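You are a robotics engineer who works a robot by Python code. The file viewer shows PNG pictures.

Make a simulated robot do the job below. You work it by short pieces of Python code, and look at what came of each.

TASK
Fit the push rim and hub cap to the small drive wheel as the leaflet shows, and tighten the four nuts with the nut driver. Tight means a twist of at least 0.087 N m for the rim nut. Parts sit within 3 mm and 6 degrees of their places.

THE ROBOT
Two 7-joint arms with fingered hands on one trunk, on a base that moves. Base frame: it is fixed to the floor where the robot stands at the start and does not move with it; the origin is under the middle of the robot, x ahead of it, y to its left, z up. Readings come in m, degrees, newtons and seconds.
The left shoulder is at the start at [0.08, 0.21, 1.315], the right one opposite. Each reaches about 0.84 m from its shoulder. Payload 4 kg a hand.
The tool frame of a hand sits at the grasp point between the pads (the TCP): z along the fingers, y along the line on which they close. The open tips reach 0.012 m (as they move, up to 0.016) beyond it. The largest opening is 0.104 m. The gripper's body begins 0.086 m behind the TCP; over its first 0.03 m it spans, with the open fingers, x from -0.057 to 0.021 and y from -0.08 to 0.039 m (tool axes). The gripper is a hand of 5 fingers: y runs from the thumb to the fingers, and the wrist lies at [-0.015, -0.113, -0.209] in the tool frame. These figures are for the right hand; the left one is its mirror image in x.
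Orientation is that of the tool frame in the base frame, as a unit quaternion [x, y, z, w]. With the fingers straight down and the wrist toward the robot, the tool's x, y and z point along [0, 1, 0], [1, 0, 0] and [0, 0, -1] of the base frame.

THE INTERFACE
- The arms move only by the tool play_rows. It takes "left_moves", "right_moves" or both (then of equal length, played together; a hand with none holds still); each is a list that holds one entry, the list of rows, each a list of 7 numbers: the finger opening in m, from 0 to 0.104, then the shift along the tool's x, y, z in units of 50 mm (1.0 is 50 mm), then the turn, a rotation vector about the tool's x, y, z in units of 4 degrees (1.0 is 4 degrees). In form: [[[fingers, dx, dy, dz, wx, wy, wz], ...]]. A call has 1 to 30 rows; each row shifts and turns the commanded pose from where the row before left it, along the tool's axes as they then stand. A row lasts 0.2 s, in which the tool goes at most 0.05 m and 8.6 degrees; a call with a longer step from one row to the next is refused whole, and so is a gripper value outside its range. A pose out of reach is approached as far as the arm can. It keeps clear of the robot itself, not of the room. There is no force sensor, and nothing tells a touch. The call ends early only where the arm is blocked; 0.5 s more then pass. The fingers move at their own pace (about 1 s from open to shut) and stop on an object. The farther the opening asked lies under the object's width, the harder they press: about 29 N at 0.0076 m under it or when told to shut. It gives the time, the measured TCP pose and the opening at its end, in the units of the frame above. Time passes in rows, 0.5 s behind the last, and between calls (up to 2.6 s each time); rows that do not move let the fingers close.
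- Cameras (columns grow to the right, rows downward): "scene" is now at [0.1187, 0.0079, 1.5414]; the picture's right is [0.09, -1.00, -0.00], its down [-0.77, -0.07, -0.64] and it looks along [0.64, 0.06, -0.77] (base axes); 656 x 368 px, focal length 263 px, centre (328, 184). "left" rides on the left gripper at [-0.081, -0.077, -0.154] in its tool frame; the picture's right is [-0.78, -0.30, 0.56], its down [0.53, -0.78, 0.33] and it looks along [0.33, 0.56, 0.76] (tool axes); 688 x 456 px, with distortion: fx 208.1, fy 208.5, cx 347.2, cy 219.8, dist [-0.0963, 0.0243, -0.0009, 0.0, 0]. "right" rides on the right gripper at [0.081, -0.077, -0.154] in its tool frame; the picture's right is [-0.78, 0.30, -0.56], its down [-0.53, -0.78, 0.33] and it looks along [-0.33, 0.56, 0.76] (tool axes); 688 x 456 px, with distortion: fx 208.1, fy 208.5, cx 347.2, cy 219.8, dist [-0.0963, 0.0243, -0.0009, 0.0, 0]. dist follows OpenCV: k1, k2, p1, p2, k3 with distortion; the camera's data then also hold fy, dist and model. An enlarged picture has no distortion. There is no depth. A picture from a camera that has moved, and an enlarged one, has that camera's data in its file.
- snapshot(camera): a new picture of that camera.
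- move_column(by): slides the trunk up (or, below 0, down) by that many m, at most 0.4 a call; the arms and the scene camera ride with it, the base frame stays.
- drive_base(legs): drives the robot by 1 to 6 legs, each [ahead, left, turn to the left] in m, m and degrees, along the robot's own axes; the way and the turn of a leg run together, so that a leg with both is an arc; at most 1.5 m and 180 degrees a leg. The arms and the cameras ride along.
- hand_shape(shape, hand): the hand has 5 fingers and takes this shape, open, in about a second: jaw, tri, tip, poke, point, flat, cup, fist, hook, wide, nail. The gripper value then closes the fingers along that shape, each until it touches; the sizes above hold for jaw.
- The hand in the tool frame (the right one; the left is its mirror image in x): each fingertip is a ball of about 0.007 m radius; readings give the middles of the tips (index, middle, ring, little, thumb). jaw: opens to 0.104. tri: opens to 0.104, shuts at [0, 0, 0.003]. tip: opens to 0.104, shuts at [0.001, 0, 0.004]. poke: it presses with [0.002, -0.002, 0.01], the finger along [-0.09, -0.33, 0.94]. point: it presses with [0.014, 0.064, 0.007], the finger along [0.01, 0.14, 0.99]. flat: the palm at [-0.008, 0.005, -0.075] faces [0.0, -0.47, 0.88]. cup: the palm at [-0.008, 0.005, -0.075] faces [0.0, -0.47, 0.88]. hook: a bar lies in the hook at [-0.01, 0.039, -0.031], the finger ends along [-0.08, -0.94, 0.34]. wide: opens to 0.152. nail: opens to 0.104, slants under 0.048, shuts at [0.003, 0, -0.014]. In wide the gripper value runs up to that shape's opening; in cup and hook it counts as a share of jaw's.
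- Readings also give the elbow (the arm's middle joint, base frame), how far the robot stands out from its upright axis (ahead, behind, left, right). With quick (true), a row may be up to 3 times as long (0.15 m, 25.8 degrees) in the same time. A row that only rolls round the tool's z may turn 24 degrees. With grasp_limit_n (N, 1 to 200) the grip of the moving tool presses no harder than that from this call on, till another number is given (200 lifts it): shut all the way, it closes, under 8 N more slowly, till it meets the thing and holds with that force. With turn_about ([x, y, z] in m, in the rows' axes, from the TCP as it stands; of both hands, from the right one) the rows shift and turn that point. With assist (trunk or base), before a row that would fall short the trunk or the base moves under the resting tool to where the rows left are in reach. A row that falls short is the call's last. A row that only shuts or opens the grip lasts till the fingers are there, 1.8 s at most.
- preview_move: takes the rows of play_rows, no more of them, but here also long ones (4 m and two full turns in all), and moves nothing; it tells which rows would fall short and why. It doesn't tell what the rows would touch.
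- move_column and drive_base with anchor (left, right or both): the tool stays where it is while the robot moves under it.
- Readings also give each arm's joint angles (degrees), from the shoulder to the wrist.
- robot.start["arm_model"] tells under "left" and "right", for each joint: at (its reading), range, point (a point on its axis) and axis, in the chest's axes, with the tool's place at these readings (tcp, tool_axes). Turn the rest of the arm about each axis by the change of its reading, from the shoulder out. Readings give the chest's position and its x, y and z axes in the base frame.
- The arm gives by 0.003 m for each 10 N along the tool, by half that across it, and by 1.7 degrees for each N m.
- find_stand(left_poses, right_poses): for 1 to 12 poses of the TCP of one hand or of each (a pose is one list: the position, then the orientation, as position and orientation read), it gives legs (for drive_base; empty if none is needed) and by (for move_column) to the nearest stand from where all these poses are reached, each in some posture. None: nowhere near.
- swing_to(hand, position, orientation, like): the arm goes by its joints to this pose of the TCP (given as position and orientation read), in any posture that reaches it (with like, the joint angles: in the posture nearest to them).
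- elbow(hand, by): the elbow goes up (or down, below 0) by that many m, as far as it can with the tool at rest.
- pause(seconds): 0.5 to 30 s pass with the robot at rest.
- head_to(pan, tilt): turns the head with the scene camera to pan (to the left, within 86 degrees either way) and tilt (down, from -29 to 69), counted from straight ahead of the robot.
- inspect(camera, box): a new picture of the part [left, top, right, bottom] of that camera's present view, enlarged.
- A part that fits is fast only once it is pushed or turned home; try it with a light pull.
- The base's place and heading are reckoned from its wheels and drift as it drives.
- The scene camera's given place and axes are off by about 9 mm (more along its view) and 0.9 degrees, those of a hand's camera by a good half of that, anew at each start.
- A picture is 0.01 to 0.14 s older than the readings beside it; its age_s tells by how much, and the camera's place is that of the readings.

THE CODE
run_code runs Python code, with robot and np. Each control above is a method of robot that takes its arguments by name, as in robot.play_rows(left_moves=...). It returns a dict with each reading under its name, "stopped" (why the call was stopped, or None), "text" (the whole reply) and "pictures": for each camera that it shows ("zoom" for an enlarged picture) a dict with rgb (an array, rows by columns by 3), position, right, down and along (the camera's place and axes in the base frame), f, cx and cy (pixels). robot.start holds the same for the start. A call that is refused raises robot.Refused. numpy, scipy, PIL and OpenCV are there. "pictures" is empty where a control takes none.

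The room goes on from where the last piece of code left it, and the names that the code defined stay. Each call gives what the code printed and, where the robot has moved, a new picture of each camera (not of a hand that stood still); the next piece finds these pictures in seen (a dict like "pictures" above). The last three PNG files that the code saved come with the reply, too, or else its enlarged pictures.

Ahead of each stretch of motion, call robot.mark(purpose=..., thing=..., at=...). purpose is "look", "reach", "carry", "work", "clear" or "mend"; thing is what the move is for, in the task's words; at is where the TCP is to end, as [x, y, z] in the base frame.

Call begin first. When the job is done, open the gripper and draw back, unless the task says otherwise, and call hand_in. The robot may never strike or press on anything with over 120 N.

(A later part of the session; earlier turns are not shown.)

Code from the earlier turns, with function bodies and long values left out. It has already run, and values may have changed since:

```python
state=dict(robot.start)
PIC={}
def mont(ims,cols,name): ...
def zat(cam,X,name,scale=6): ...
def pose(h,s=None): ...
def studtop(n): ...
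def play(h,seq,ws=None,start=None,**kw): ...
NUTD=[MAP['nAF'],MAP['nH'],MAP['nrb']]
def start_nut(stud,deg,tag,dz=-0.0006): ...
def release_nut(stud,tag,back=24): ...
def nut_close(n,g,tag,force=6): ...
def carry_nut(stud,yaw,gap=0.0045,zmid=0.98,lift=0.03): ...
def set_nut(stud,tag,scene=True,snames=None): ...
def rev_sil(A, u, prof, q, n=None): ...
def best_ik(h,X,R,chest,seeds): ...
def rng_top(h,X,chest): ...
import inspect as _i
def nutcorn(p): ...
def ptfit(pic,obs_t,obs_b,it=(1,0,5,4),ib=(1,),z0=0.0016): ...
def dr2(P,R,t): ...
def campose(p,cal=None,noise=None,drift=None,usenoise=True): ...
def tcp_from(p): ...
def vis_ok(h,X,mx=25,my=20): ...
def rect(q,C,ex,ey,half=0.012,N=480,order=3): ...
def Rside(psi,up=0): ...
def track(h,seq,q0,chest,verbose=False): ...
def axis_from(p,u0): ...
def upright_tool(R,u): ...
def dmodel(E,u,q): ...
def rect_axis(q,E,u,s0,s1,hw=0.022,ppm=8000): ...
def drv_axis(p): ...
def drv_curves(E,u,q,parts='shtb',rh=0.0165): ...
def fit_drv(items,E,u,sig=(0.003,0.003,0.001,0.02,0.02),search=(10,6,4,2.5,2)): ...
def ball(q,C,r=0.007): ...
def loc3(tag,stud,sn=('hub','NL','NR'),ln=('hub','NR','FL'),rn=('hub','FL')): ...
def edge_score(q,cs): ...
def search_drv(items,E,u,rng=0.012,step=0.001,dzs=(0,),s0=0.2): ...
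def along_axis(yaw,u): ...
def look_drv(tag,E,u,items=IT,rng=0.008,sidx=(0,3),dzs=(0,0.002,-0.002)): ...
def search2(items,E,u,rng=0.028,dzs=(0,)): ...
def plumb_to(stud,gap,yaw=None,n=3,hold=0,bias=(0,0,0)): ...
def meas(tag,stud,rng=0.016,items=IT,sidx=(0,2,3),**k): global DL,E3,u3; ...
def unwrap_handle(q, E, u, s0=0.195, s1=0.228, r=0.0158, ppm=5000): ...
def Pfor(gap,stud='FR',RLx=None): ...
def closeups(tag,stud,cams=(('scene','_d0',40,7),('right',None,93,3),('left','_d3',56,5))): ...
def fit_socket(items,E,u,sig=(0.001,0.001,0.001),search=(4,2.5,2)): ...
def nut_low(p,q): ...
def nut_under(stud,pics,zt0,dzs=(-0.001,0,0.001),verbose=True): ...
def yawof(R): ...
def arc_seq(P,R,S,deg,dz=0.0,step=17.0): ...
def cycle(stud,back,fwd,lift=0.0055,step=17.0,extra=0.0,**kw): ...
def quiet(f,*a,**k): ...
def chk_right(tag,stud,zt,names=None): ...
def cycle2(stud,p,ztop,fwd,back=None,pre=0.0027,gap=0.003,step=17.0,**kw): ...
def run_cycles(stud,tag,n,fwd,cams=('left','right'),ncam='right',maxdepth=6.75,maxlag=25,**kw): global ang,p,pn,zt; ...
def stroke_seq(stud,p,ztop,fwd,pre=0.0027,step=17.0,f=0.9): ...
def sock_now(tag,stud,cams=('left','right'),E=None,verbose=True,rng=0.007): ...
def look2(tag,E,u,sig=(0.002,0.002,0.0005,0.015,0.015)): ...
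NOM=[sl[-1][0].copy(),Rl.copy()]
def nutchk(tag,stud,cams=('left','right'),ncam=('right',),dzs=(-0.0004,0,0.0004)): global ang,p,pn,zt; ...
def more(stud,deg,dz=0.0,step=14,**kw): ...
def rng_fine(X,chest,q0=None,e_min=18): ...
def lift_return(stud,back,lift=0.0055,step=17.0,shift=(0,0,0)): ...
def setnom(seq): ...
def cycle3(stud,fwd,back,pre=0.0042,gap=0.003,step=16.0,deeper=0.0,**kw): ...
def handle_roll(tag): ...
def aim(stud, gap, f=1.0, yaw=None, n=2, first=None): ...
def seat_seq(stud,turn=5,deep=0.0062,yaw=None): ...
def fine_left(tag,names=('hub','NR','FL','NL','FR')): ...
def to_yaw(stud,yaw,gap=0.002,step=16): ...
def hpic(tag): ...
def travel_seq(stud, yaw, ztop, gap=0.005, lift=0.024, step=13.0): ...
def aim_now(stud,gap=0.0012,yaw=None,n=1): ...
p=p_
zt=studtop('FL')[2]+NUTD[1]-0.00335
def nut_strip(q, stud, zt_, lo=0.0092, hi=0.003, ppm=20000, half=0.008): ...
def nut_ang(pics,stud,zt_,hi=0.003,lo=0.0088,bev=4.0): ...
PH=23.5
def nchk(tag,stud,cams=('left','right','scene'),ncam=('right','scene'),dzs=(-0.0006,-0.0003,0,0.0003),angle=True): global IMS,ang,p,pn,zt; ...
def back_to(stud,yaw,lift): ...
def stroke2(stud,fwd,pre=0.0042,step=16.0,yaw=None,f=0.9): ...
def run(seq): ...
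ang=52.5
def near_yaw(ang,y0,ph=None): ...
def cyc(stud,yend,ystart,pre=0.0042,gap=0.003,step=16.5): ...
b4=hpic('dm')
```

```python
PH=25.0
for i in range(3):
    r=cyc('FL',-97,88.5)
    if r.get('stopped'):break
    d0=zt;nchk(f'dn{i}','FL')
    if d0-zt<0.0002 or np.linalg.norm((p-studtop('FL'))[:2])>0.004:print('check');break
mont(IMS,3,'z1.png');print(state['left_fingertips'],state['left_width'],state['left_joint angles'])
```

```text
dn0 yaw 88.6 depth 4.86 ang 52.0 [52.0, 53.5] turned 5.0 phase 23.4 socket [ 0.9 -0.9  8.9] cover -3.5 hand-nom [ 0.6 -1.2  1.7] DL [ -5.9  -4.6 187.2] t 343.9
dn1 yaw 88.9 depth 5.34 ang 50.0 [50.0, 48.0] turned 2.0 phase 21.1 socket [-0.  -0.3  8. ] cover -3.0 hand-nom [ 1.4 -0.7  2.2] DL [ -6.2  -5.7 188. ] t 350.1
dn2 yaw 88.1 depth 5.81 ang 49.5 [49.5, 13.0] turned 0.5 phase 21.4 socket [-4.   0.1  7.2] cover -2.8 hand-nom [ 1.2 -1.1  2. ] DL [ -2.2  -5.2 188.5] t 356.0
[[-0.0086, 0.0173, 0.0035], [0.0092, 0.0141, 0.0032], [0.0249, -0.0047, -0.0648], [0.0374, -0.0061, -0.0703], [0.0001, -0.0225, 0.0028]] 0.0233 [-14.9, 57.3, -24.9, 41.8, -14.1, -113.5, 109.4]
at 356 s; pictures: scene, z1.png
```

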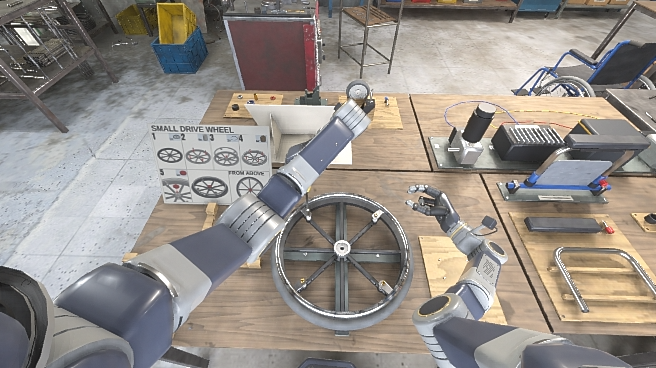

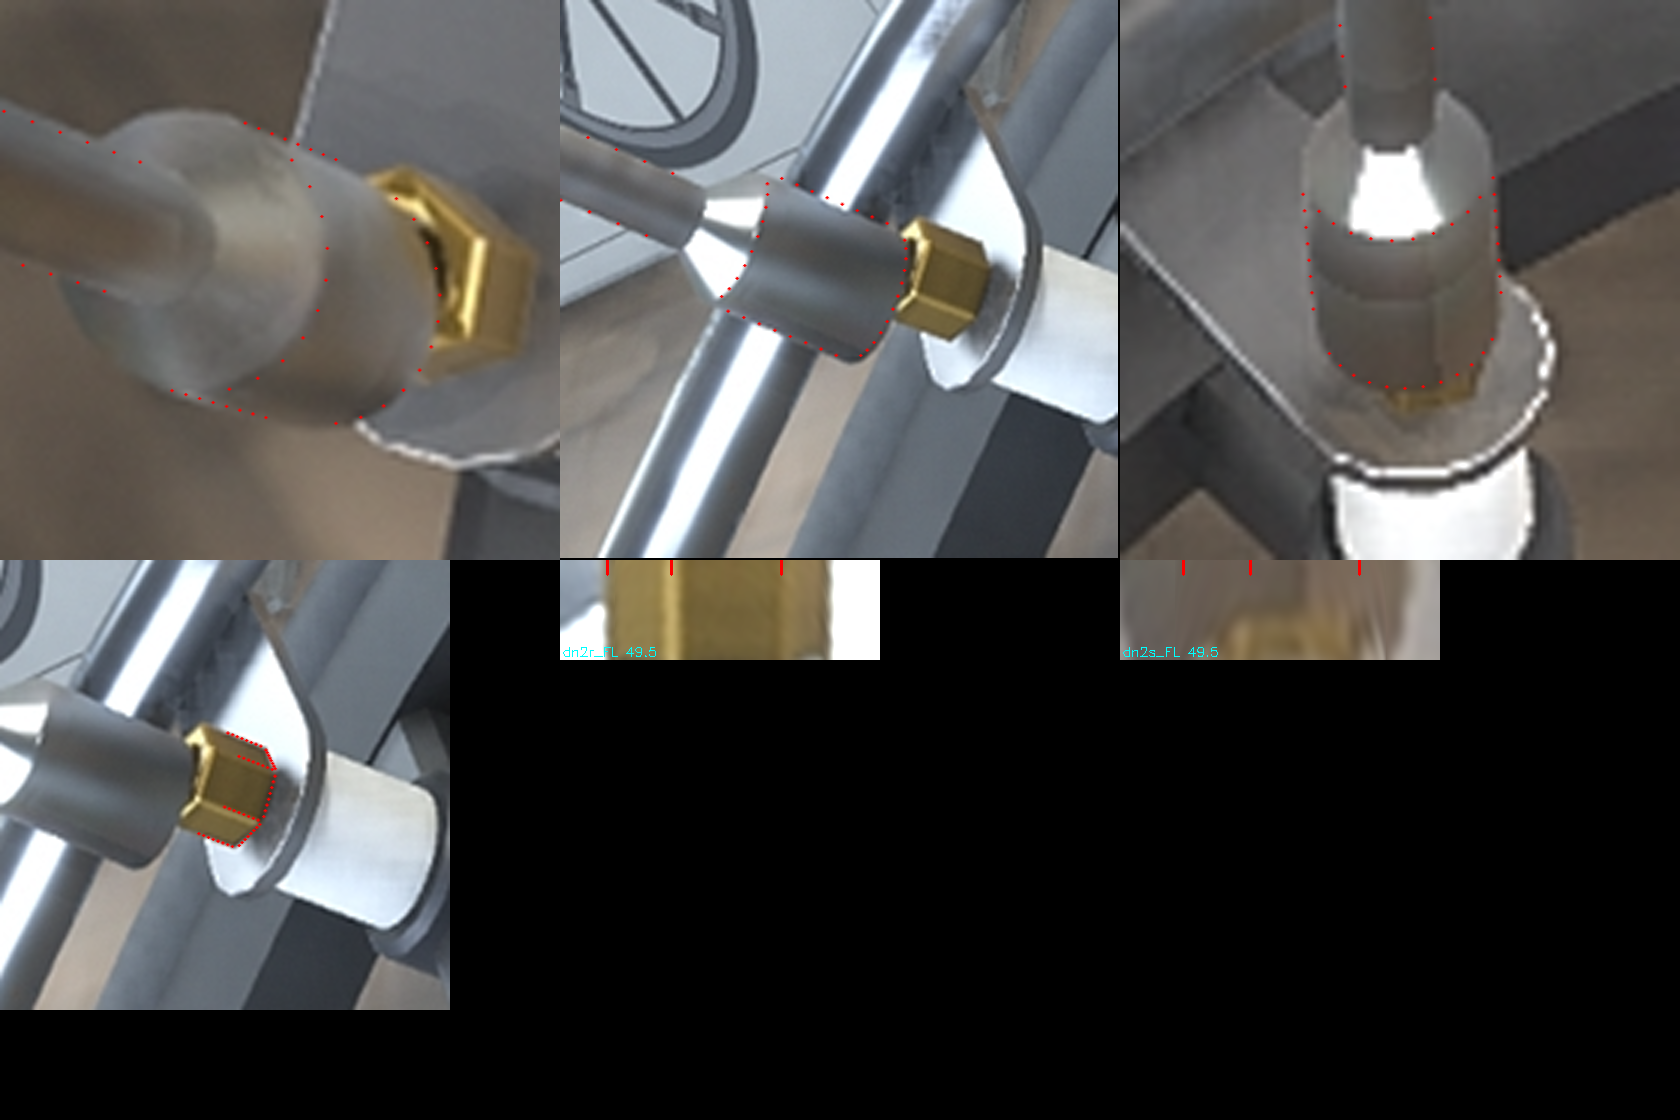

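```python
def stroke2(stud,fwd,pre=0.0042,step=16.0,yaw=None,f=0.9):
    S=studtop(stud);Pn,R2=aim(stud,0.001,f=f,yaw=yaw);off=np.linalg.norm((S-p)[:2]);gap=p[2]-zt-0.0004
    up=np.array([0,0,max(gap-0.001,0)])
    rows=[(Pn+0.7*up,R2),(Pn+0.3*up,R2),(Pn,R2)] if off>0.003 else [(Pn+0.6*up,R2),(Pn,R2)] if off>0.0012 else [(Pn,R2)]
    P2=Pn-[0,0,0.001+pre]
    return rows+[(P2,R2)]+arc_seq(P2,R2,S,-fwd,dz=-0.001*fwd/360,step=step)
for i in range(2):
    r=cyc('FL',-97,87)
    if r.get('stopped'):break
    d0=zt;nchk(f'do{i}','FL',ncam=('right',))
    if d0-zt<0.0002 or np.linalg.norm((p-studtop('FL'))[:2])>0.005:print('check');break
mont(IMS,3,'z1.png');print(state['left_fingertips'],state['left_width'],state['left_joint angles'])
```

```text
do0 yaw 87.2 depth 6.4 ang 50.0 [50.0] turned 59.5 phase 22.8 socket [ 2.4 -2.7  8.5] cover -4.6 hand-nom [ 1.7 -1.1  4.1] DL [ -4.   -7.  189.5] t 362.1
do1 yaw 86.9 depth 6.9 ang 49.0 [49.0] turned 1.0 phase 22.1 socket [-0.6  0.7  5.2] cover -1.8 hand-nom [-0.2 -0.2  3.3] DL [ -5.3  -7.7 190.2] t 368.9
[[-0.0086, 0.0173, 0.0035], [0.0091, 0.0139, 0.004], [0.0249, -0.0047, -0.0648], [0.0374, -0.0061, -0.0703], [0.0001, -0.0228, 0.0028]] 0.0227 [-13.7, 56.3, -28.1, 44.0, -12.6, -113.7, 109.6]
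at 369 s; pictures: scene, z1.png
```

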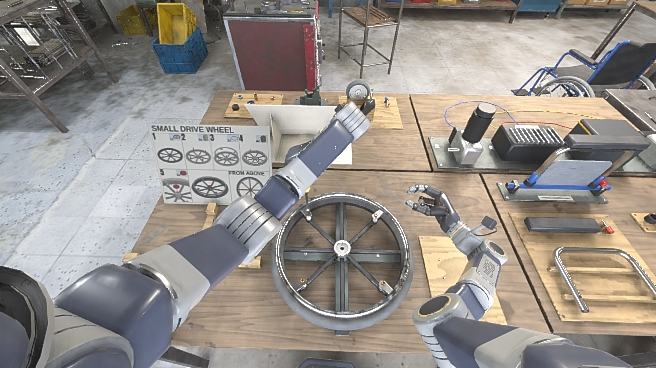

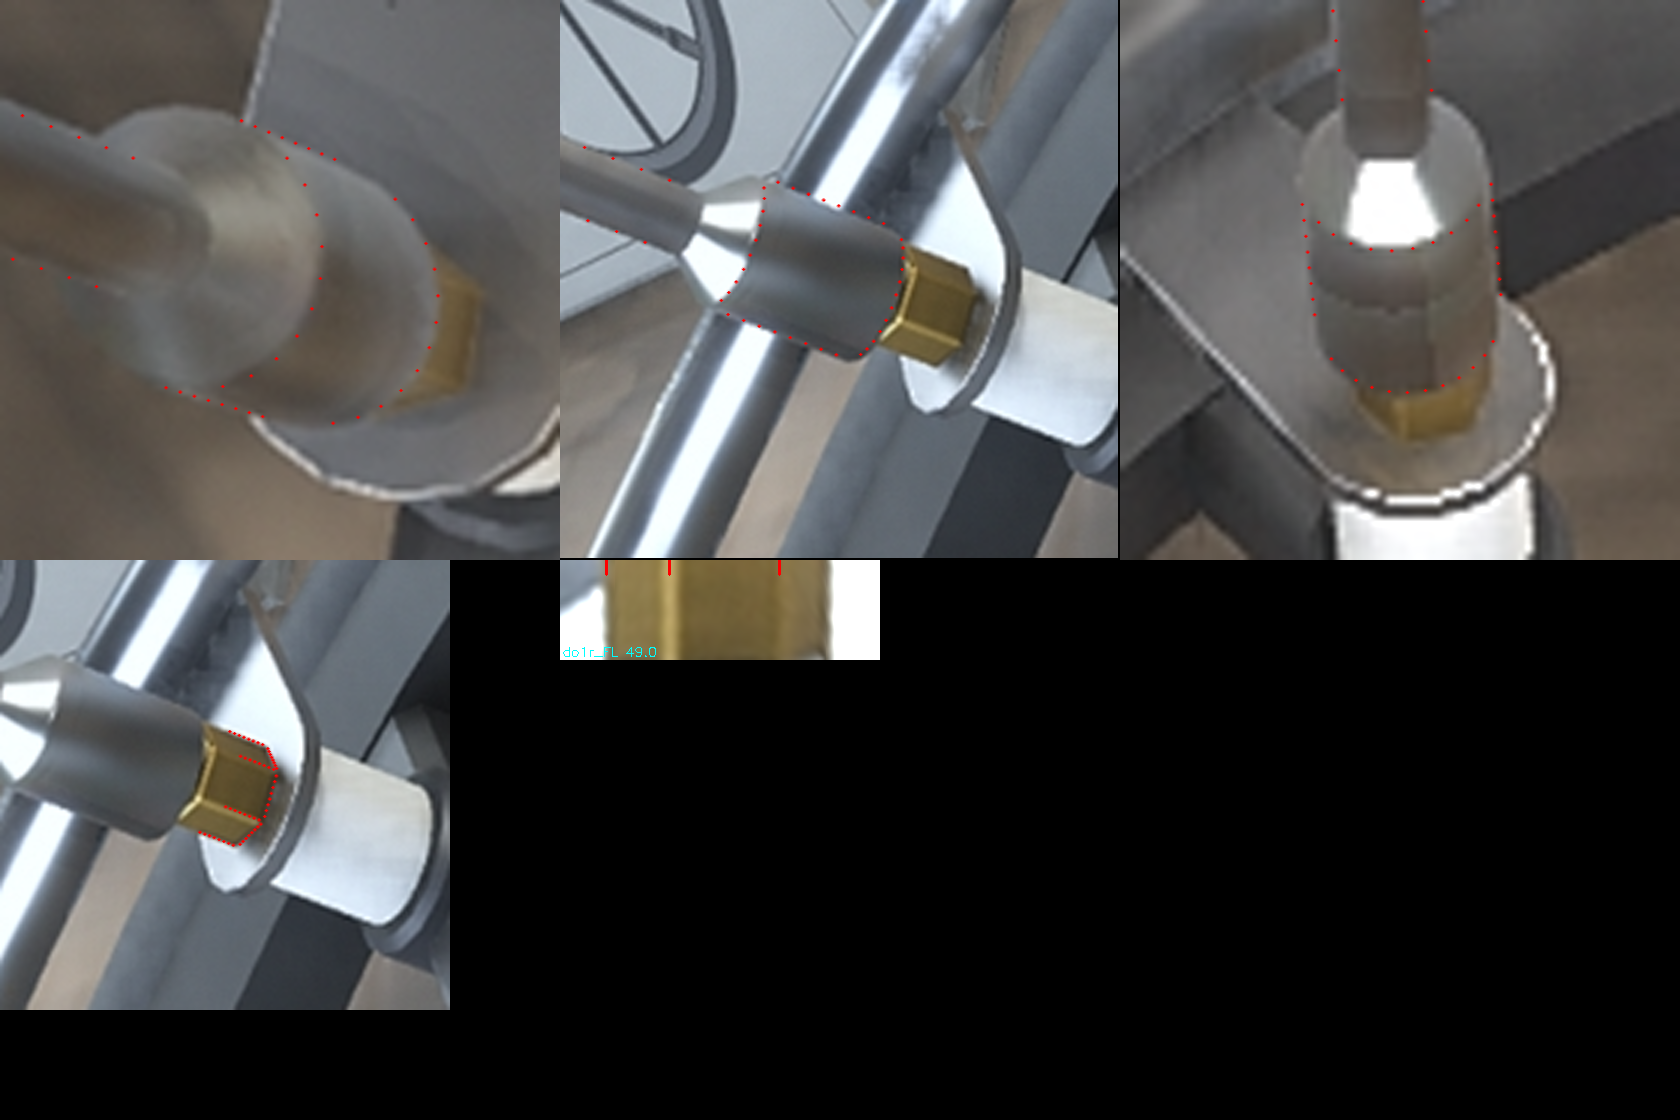

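```python
y=near_yaw(ang,yawof(pose('left')[1]));a0=ang
run(stroke2('FL',y+97,yaw=y,step=15.5))
nchk('dp','FL',ncam=('right',));b=hpic('dp');mont(IMS,3,'z1.png');mont([b4,b],2,'z2.png');print(state['left_fingertips'],state['left_width'])
```

```text
dp yaw -97.0 depth 7.3 ang 50.5 [50.5] turned 58.5 phase 27.5 socket [-0.3 -0.1 -0.6] cover 3.6 hand-nom [-2.5  1.7  4.2] DL [ -3.8  -4.3 190.9] t 373.0
[[-0.0086, 0.0173, 0.0035], [0.0091, 0.0139, 0.004], [0.0249, -0.0047, -0.0648], [0.0374, -0.0061, -0.0703], [0.0001, -0.0228, 0.0028]] 0.0227
at 373 s; pictures: scene, left, z1.png, z2.png
```

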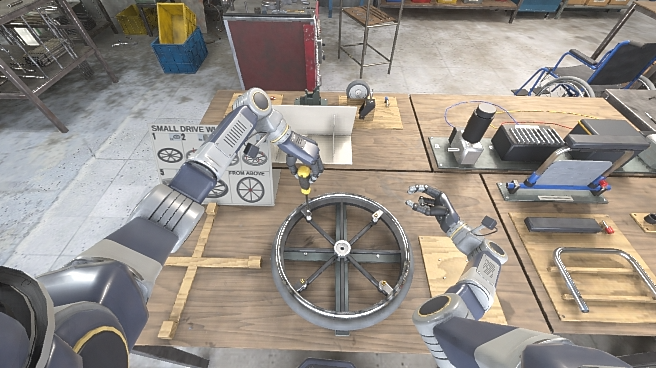

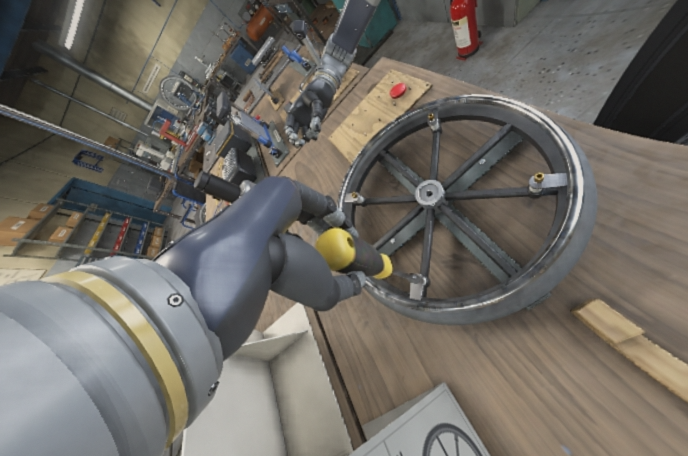

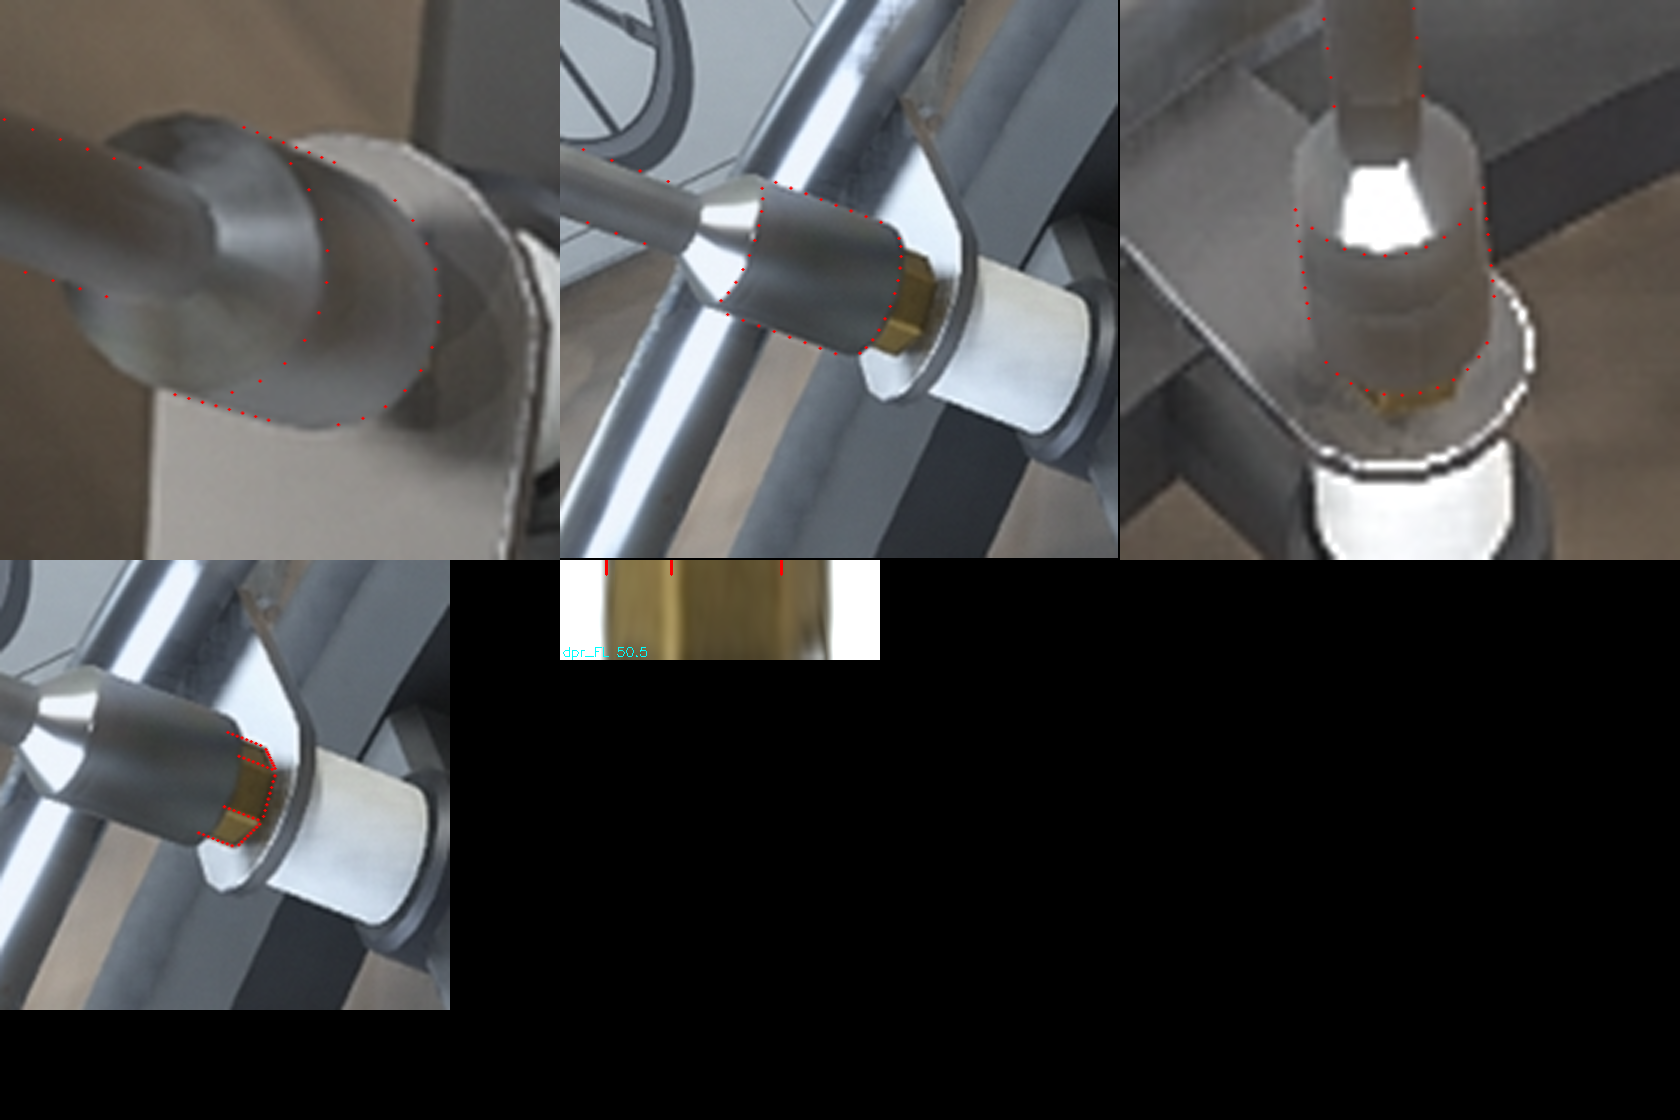

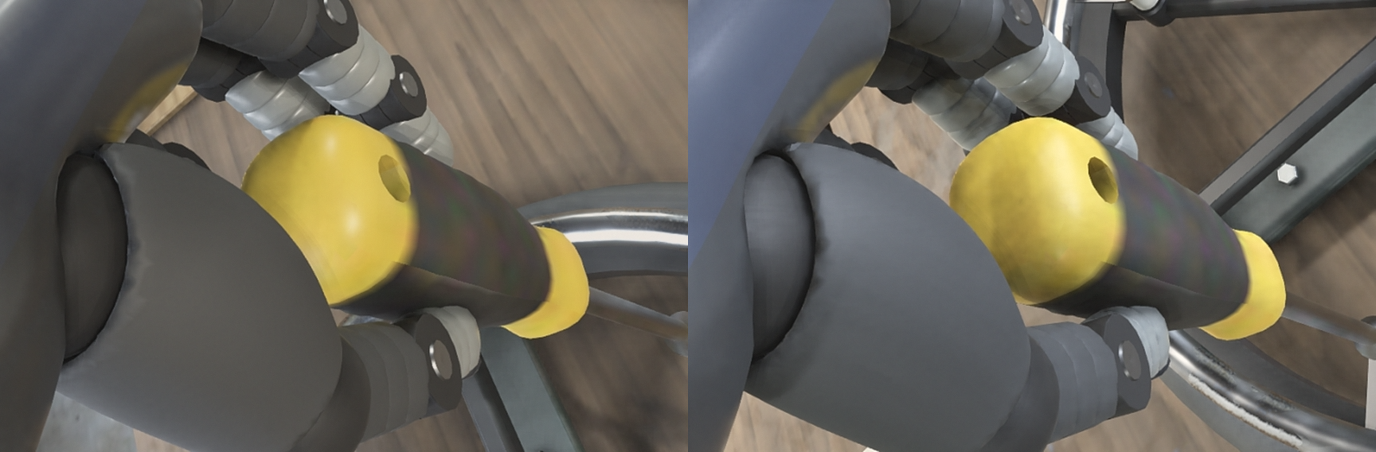

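```python
back_to('FL',near_yaw(ang,86),0.0042+0.003)
nchk('dq','FL',ncam=('right',));mont(IMS,3,'z1.png');print(state['left_fingertips'],state['left_width'])
```

```text
dq yaw 85.4 depth 7.54 ang 50.5 [50.5] turned 0.0 phase 25.1 socket [ 0.4 -0.9  5.5] cover -2.8 hand-nom [ 0.3 -1.   3.3] DL [ -5.4  -8.3 191. ] t 376.0
[[-0.0086, 0.0173, 0.0035], [0.0091, 0.0139, 0.004], [0.0249, -0.0047, -0.0648], [0.0374, -0.0061, -0.0703], [0.0001, -0.0228, 0.0028]] 0.0227
at 376 s; pictures: scene, left, z1.png
```

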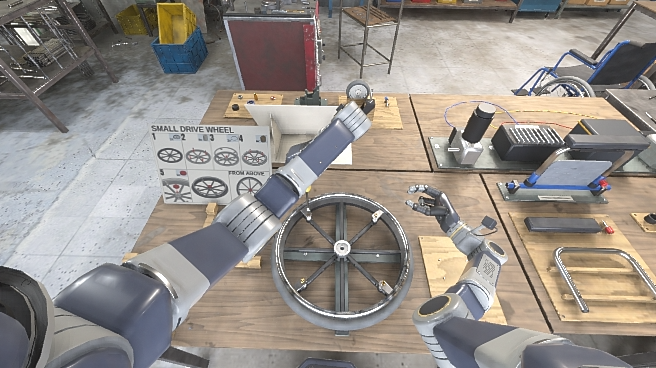

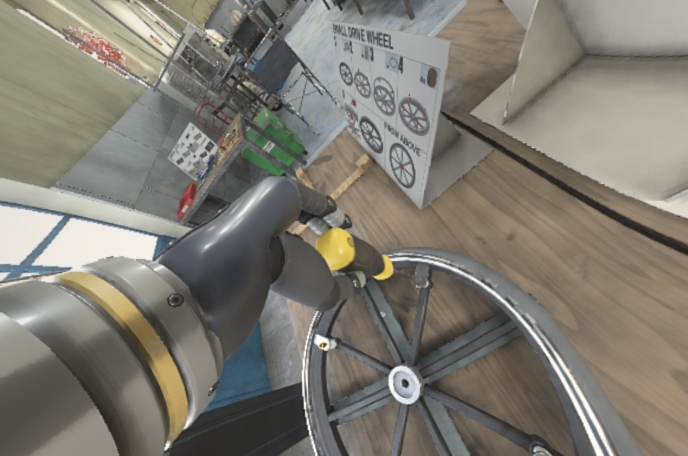

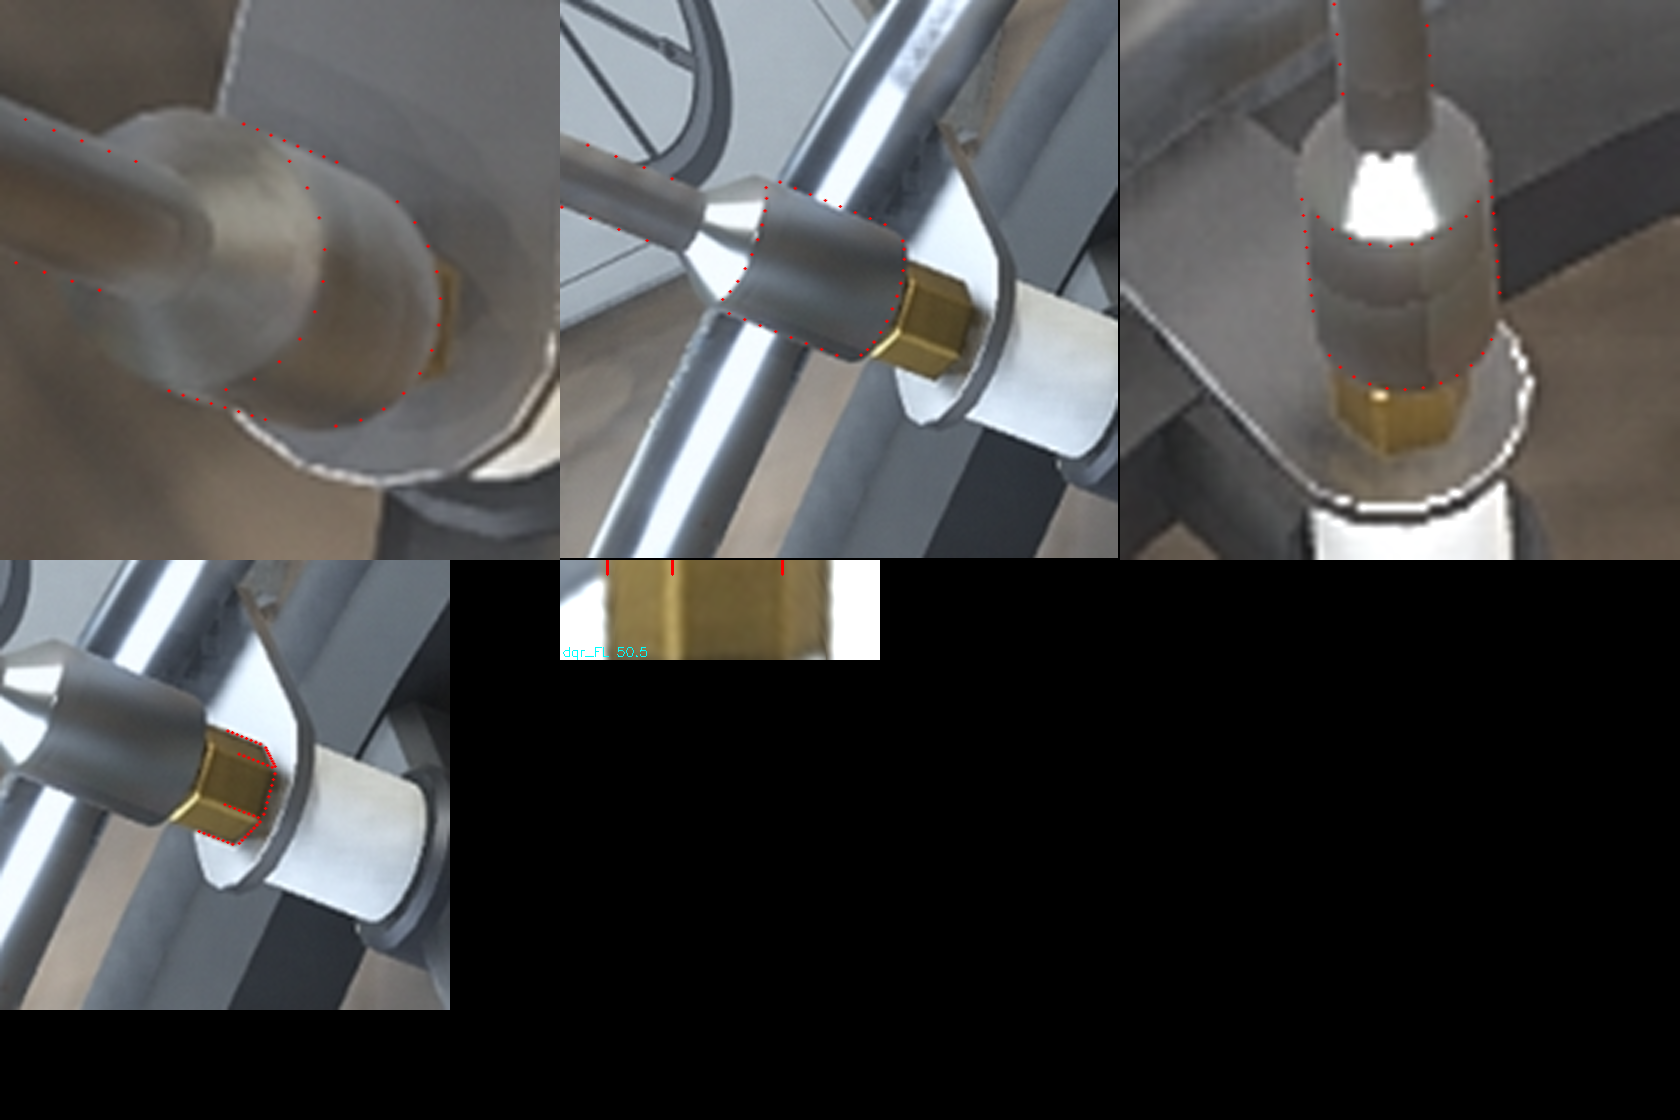

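```python
def seat2(stud,ph=22.0,turn=6,deep=0.0055):
    y=near_yaw(ang,yawof(pose('left')[1]),ph);S=studtop(stud);Pn,R2=aim(stud,0.001,f=0.9,yaw=y);off=np.linalg.norm((S-p)[:2]);up=np.array([0,0,max(p[2]-zt-0.0014,0)])
    rows=[(Pn+0.7*up,R2),(Pn+0.3*up,R2),(Pn,R2)] if off>0.003 else [(Pn+0.6*up,R2),(Pn,R2)]
    rows+=[(Pn-[0,0,0.004],R2)]
    return rows+arc_seq(rows[-1][0],R2,S,-turn,dz=-(deep-0.003),step=turn/1.5)
run(seat2('FL'))
nchk('dr','FL',ncam=('right',));mont(IMS,3,'z1.png');print(state['left_fingertips'],state['left_width'])
```

```text
dr yaw 82.6 depth 8.44 ang 45.0 [45.0] turned 5.5 phase 22.4 socket [-1.1 -1.8  3.7] cover -1.8 hand-nom [ 0.8 -2.4  8.8] DL [ -2.5  -8.4 190.5] t 377.7
[[-0.0086, 0.0173, 0.0035], [0.0091, 0.0139, 0.004], [0.0249, -0.0047, -0.0648], [0.0374, -0.0061, -0.0703], [0.0003, -0.0219, 0.0022]] 0.0227
at 378 s; pictures: scene, z1.png
```

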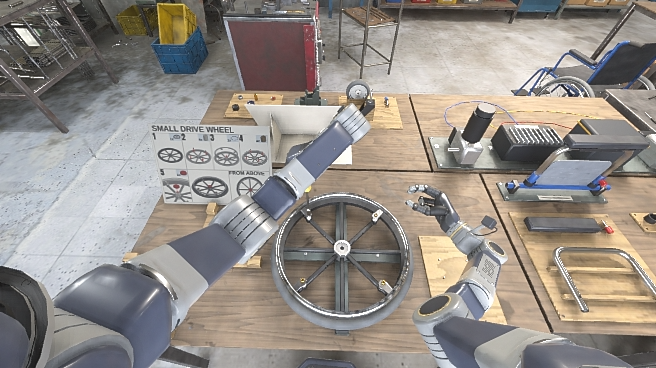

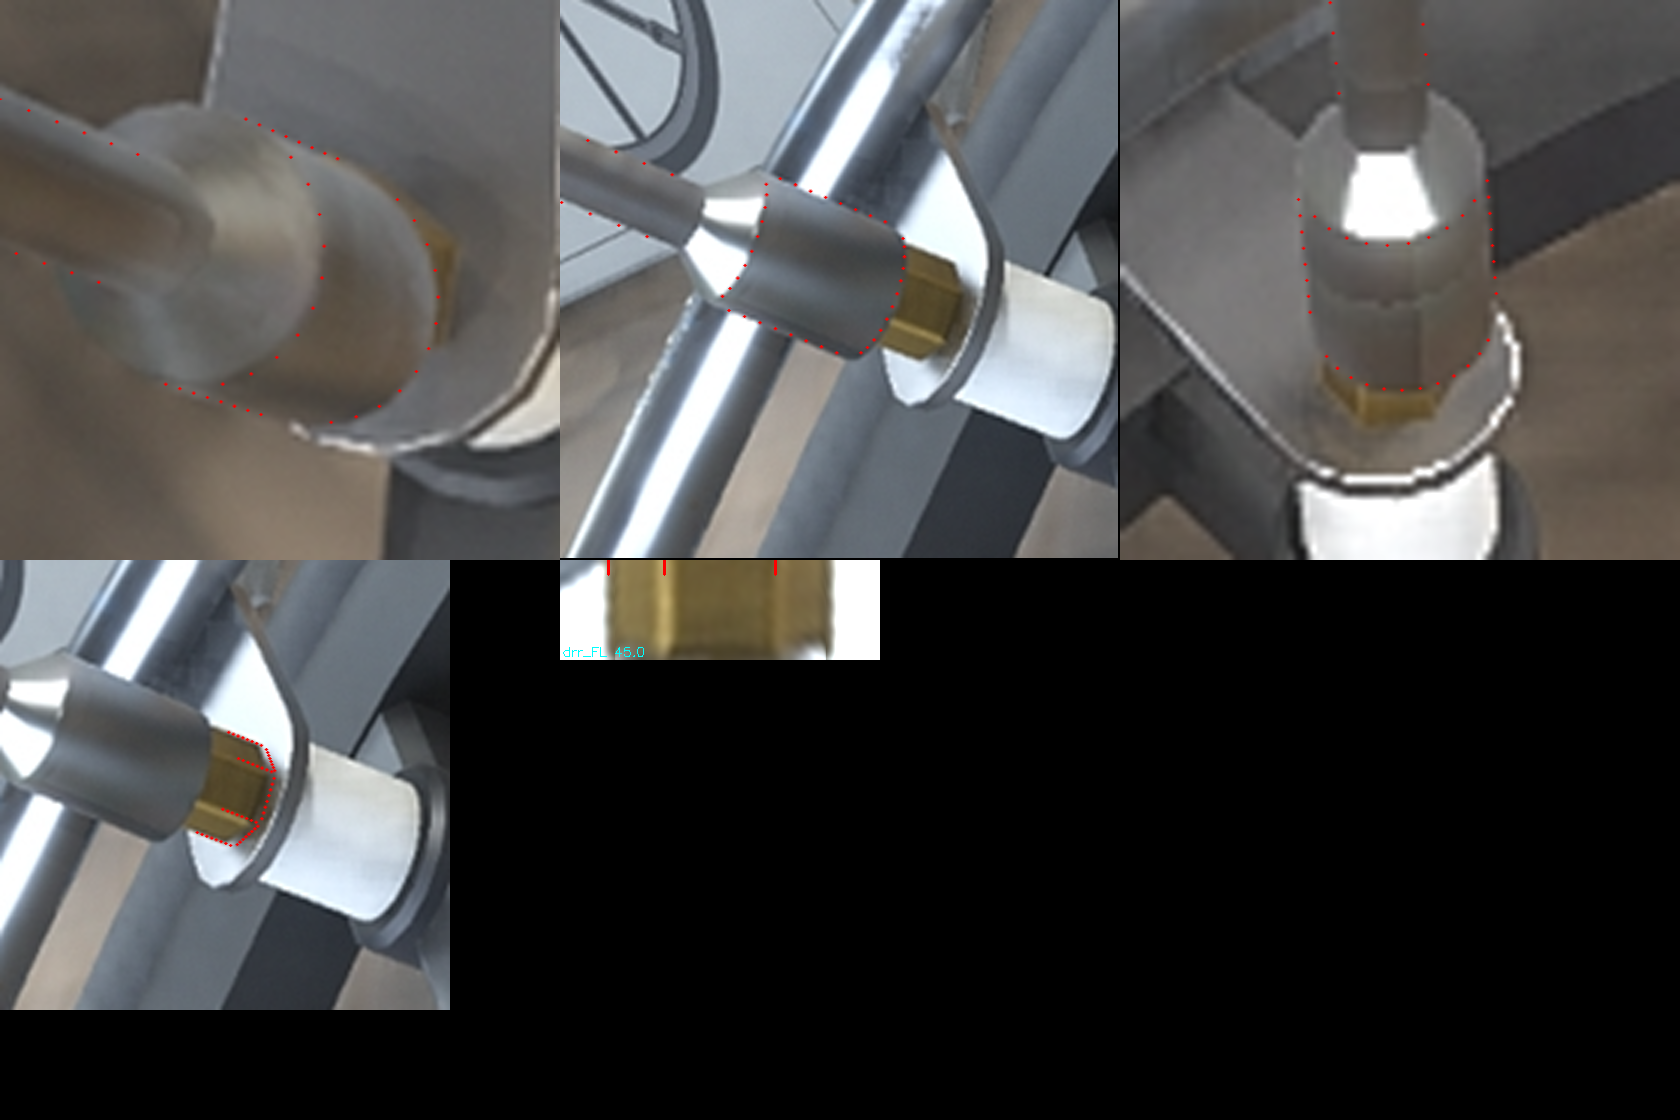

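```python
zt=studtop('FL')[2]+NUTD[1]-0.00745
robot.mark(purpose='mend',thing='nut driver socket onto the far left rim nut',at=[0.862,0.232,1.125])
run([(NOM[0]+[0,0,0.004],NOM[1].copy()),(NOM[0]+[0,0,0.0072],NOM[1].copy())])
nchk('ds','FL',ncam=('right',),dzs=(0,));zt=studtop('FL')[2]+NUTD[1]-0.00745;print(state['left_joint angles'])
mont(IMS,3,'z1.png')
```

```text
ds yaw 82.5 depth 7.49 ang 45.0 [45.0] turned 0.0 phase 22.5 socket [1.  0.2 5.6] cover -2.8 hand-nom [ 0.3 -0.6  4.1] DL [ -6.4  -7.7 190.9] t 379.0
[-12.0, 55.9, -31.6, 46.2, -10.6, -112.9, 106.5]
at 379 s; pictures: scene, z1.png
```

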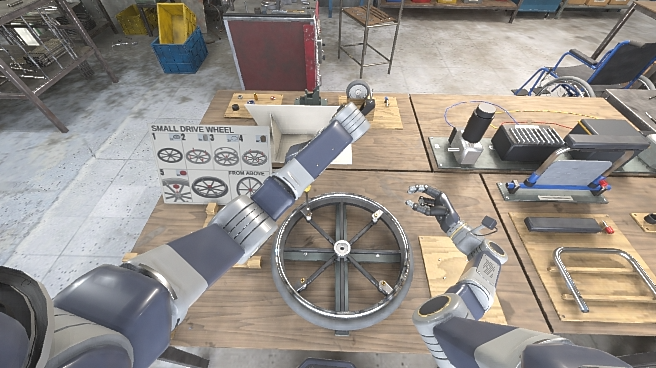

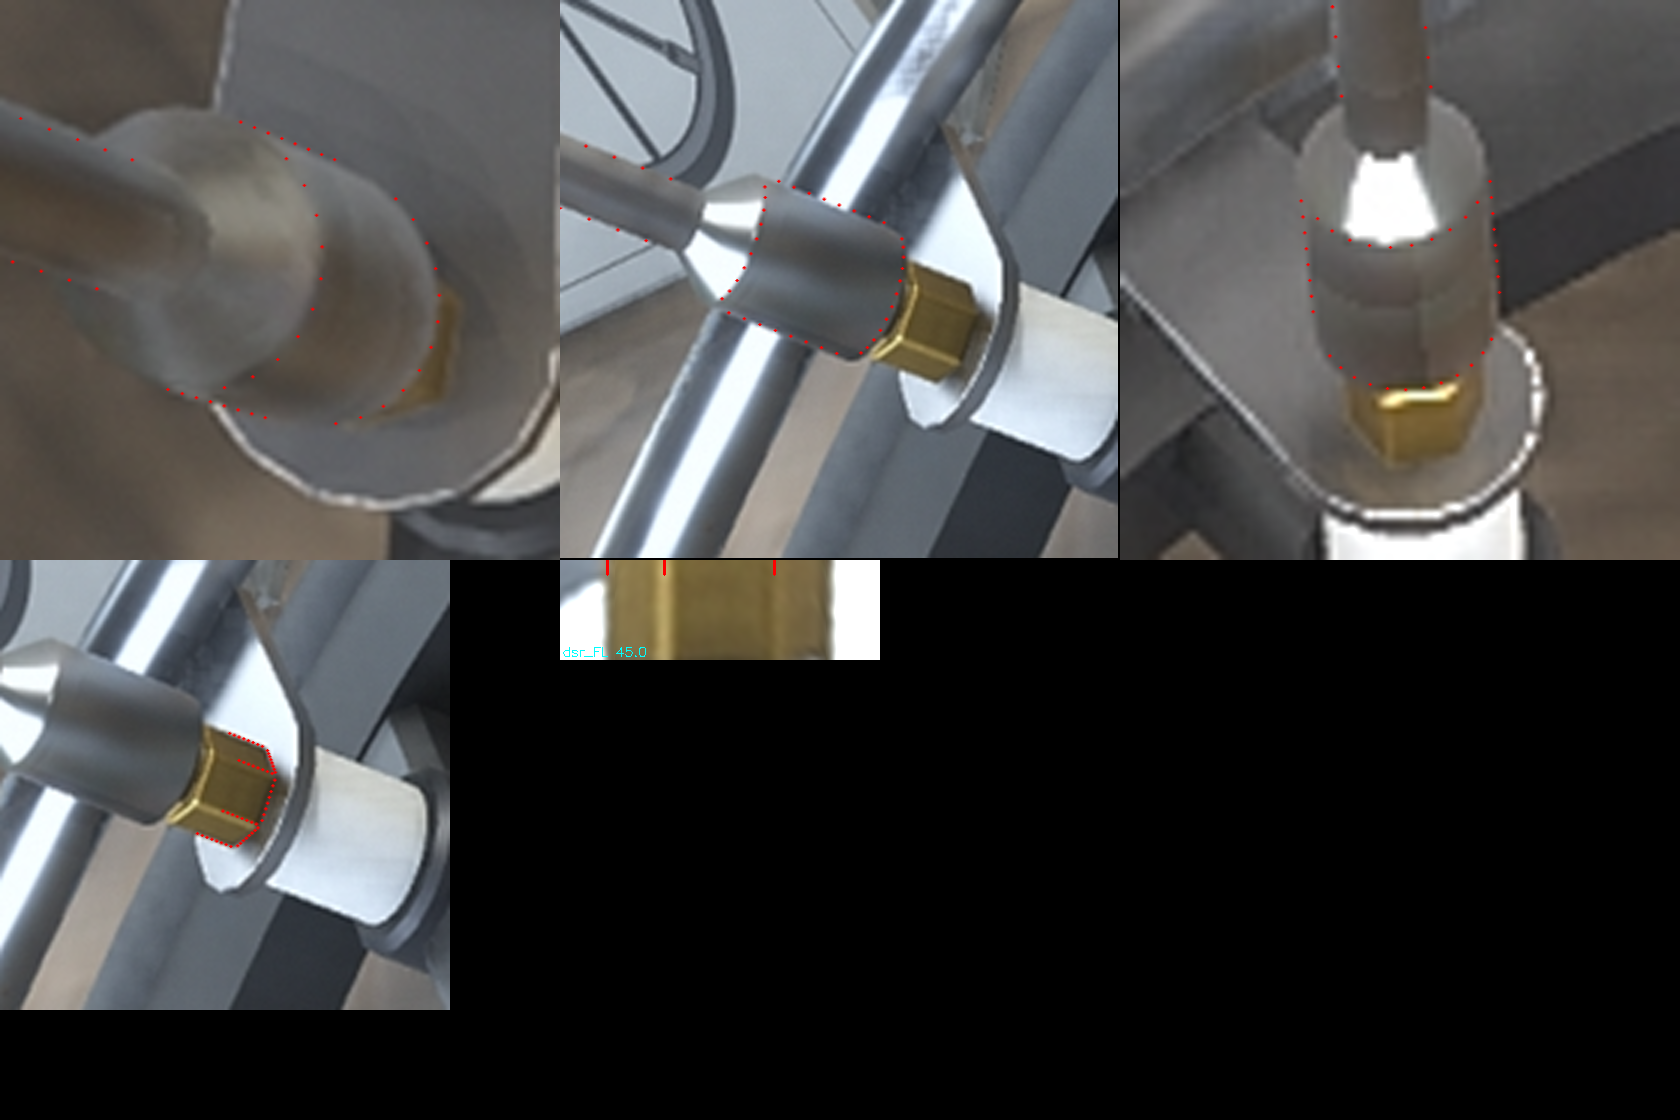

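```python
def seat3(stud,ph=23.5,turn=4,deep=0.0045,f=0.0):
    y=near_yaw(ang,yawof(pose('left')[1]),ph);S=studtop(stud);Pn,R2=aim(stud,0.0006,f=f,yaw=y);off=np.linalg.norm((S-p)[:2]);up=np.array([0,0,max(p[2]-zt-0.001,0)])
    rows=[(Pn+0.7*up,R2),(Pn+0.3*up,R2),(Pn,R2)] if off>0.003 else [(Pn+0.6*up,R2),(Pn,R2)]
    rows+=[(Pn-[0,0,0.0014],R2),(Pn-[0,0,0.003],R2)]
    return rows+arc_seq(rows[-1][0],R2,S,-turn,dz=-(deep-0.0024),step=turn)
robot.mark(purpose='work',thing='rim nut (far left) with the nut driver',at=[0.862,0.232,1.12])
run(seat3('FL'))
nchk('dt','FL',ncam=('right',),dzs=(0,));mont(IMS,3,'z1.png');print(state['left_fingertips'],state['left_width'])
```

```text
dt yaw 77.7 depth 7.61 ang 42.0 [42.0] turned 3.0 phase 24.3 socket [-0.4 -0.4  3.5] cover -0.8 hand-nom [-0.1 -1.2  8.2] DL [ -5.   -7.6 190.3] t 380.7
[[-0.0086, 0.0173, 0.0035], [0.0091, 0.0139, 0.004], [0.0249, -0.0047, -0.0648], [0.0374, -0.0061, -0.0703], [0.0001, -0.0226, 0.0027]] 0.0232
at 381 s; pictures: scene, left, z1.png
```

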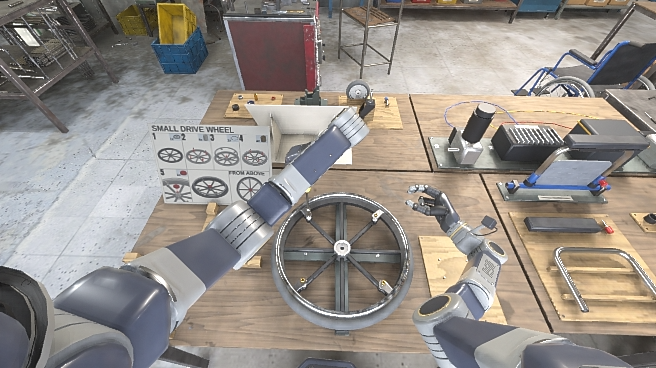

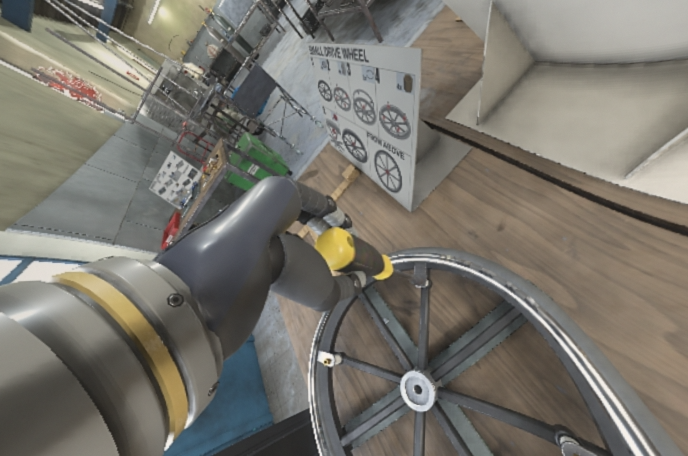

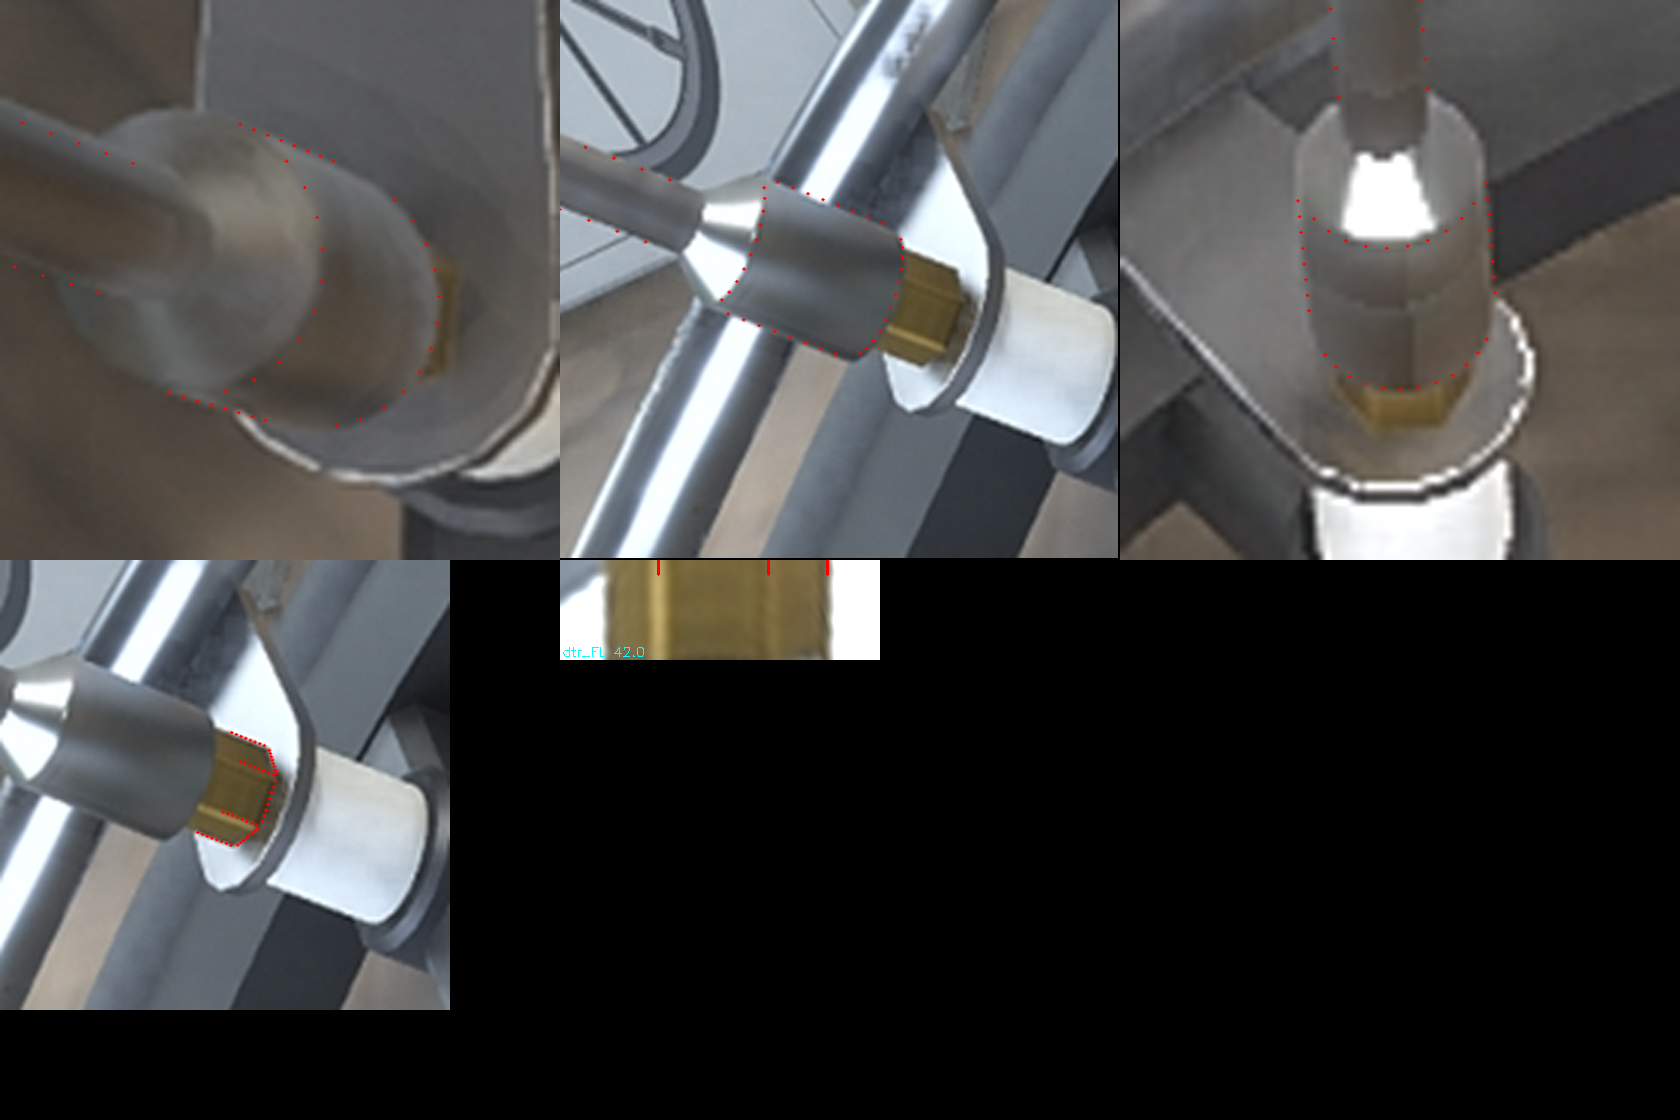

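```python
def more2(stud,deg,dz=0.0,shift=(0,0),step=10):
    seq=arc_seq(NOM[0],NOM[1],studtop(stud),-deg,dz=dz-0.001*deg/360,step=step);n=len(seq)
    return run([(a+np.r_[shift,0]*min(1,(i+1)/2),b) for i,(a,b) in enumerate(seq)])
more2('FL',58,shift=(0.0005,0.0005),step=10)
nchk('du','FL',ncam=('right',),dzs=(0,));mont(IMS,3,'z1.png');print(state['left_fingertips'],state['left_width'])
```

```text
du yaw 19.5 depth 7.44 ang 48.0 [48.0] turned 54.0 phase 28.5 socket [ 0.5 -0.3 -1.6] cover 4.5 hand-nom [-1.9  0.1  3.8] DL [ -8.4  -5.8 190.9] t 382.5
[[-0.0086, 0.0173, 0.0035], [0.0079, 0.0143, 0.0042], [0.0249, -0.0047, -0.0648], [0.0374, -0.0061, -0.0703], [0.0003, -0.0226, 0.0037]] 0.0217
at 382 s; pictures: scene, left, z1.png
```

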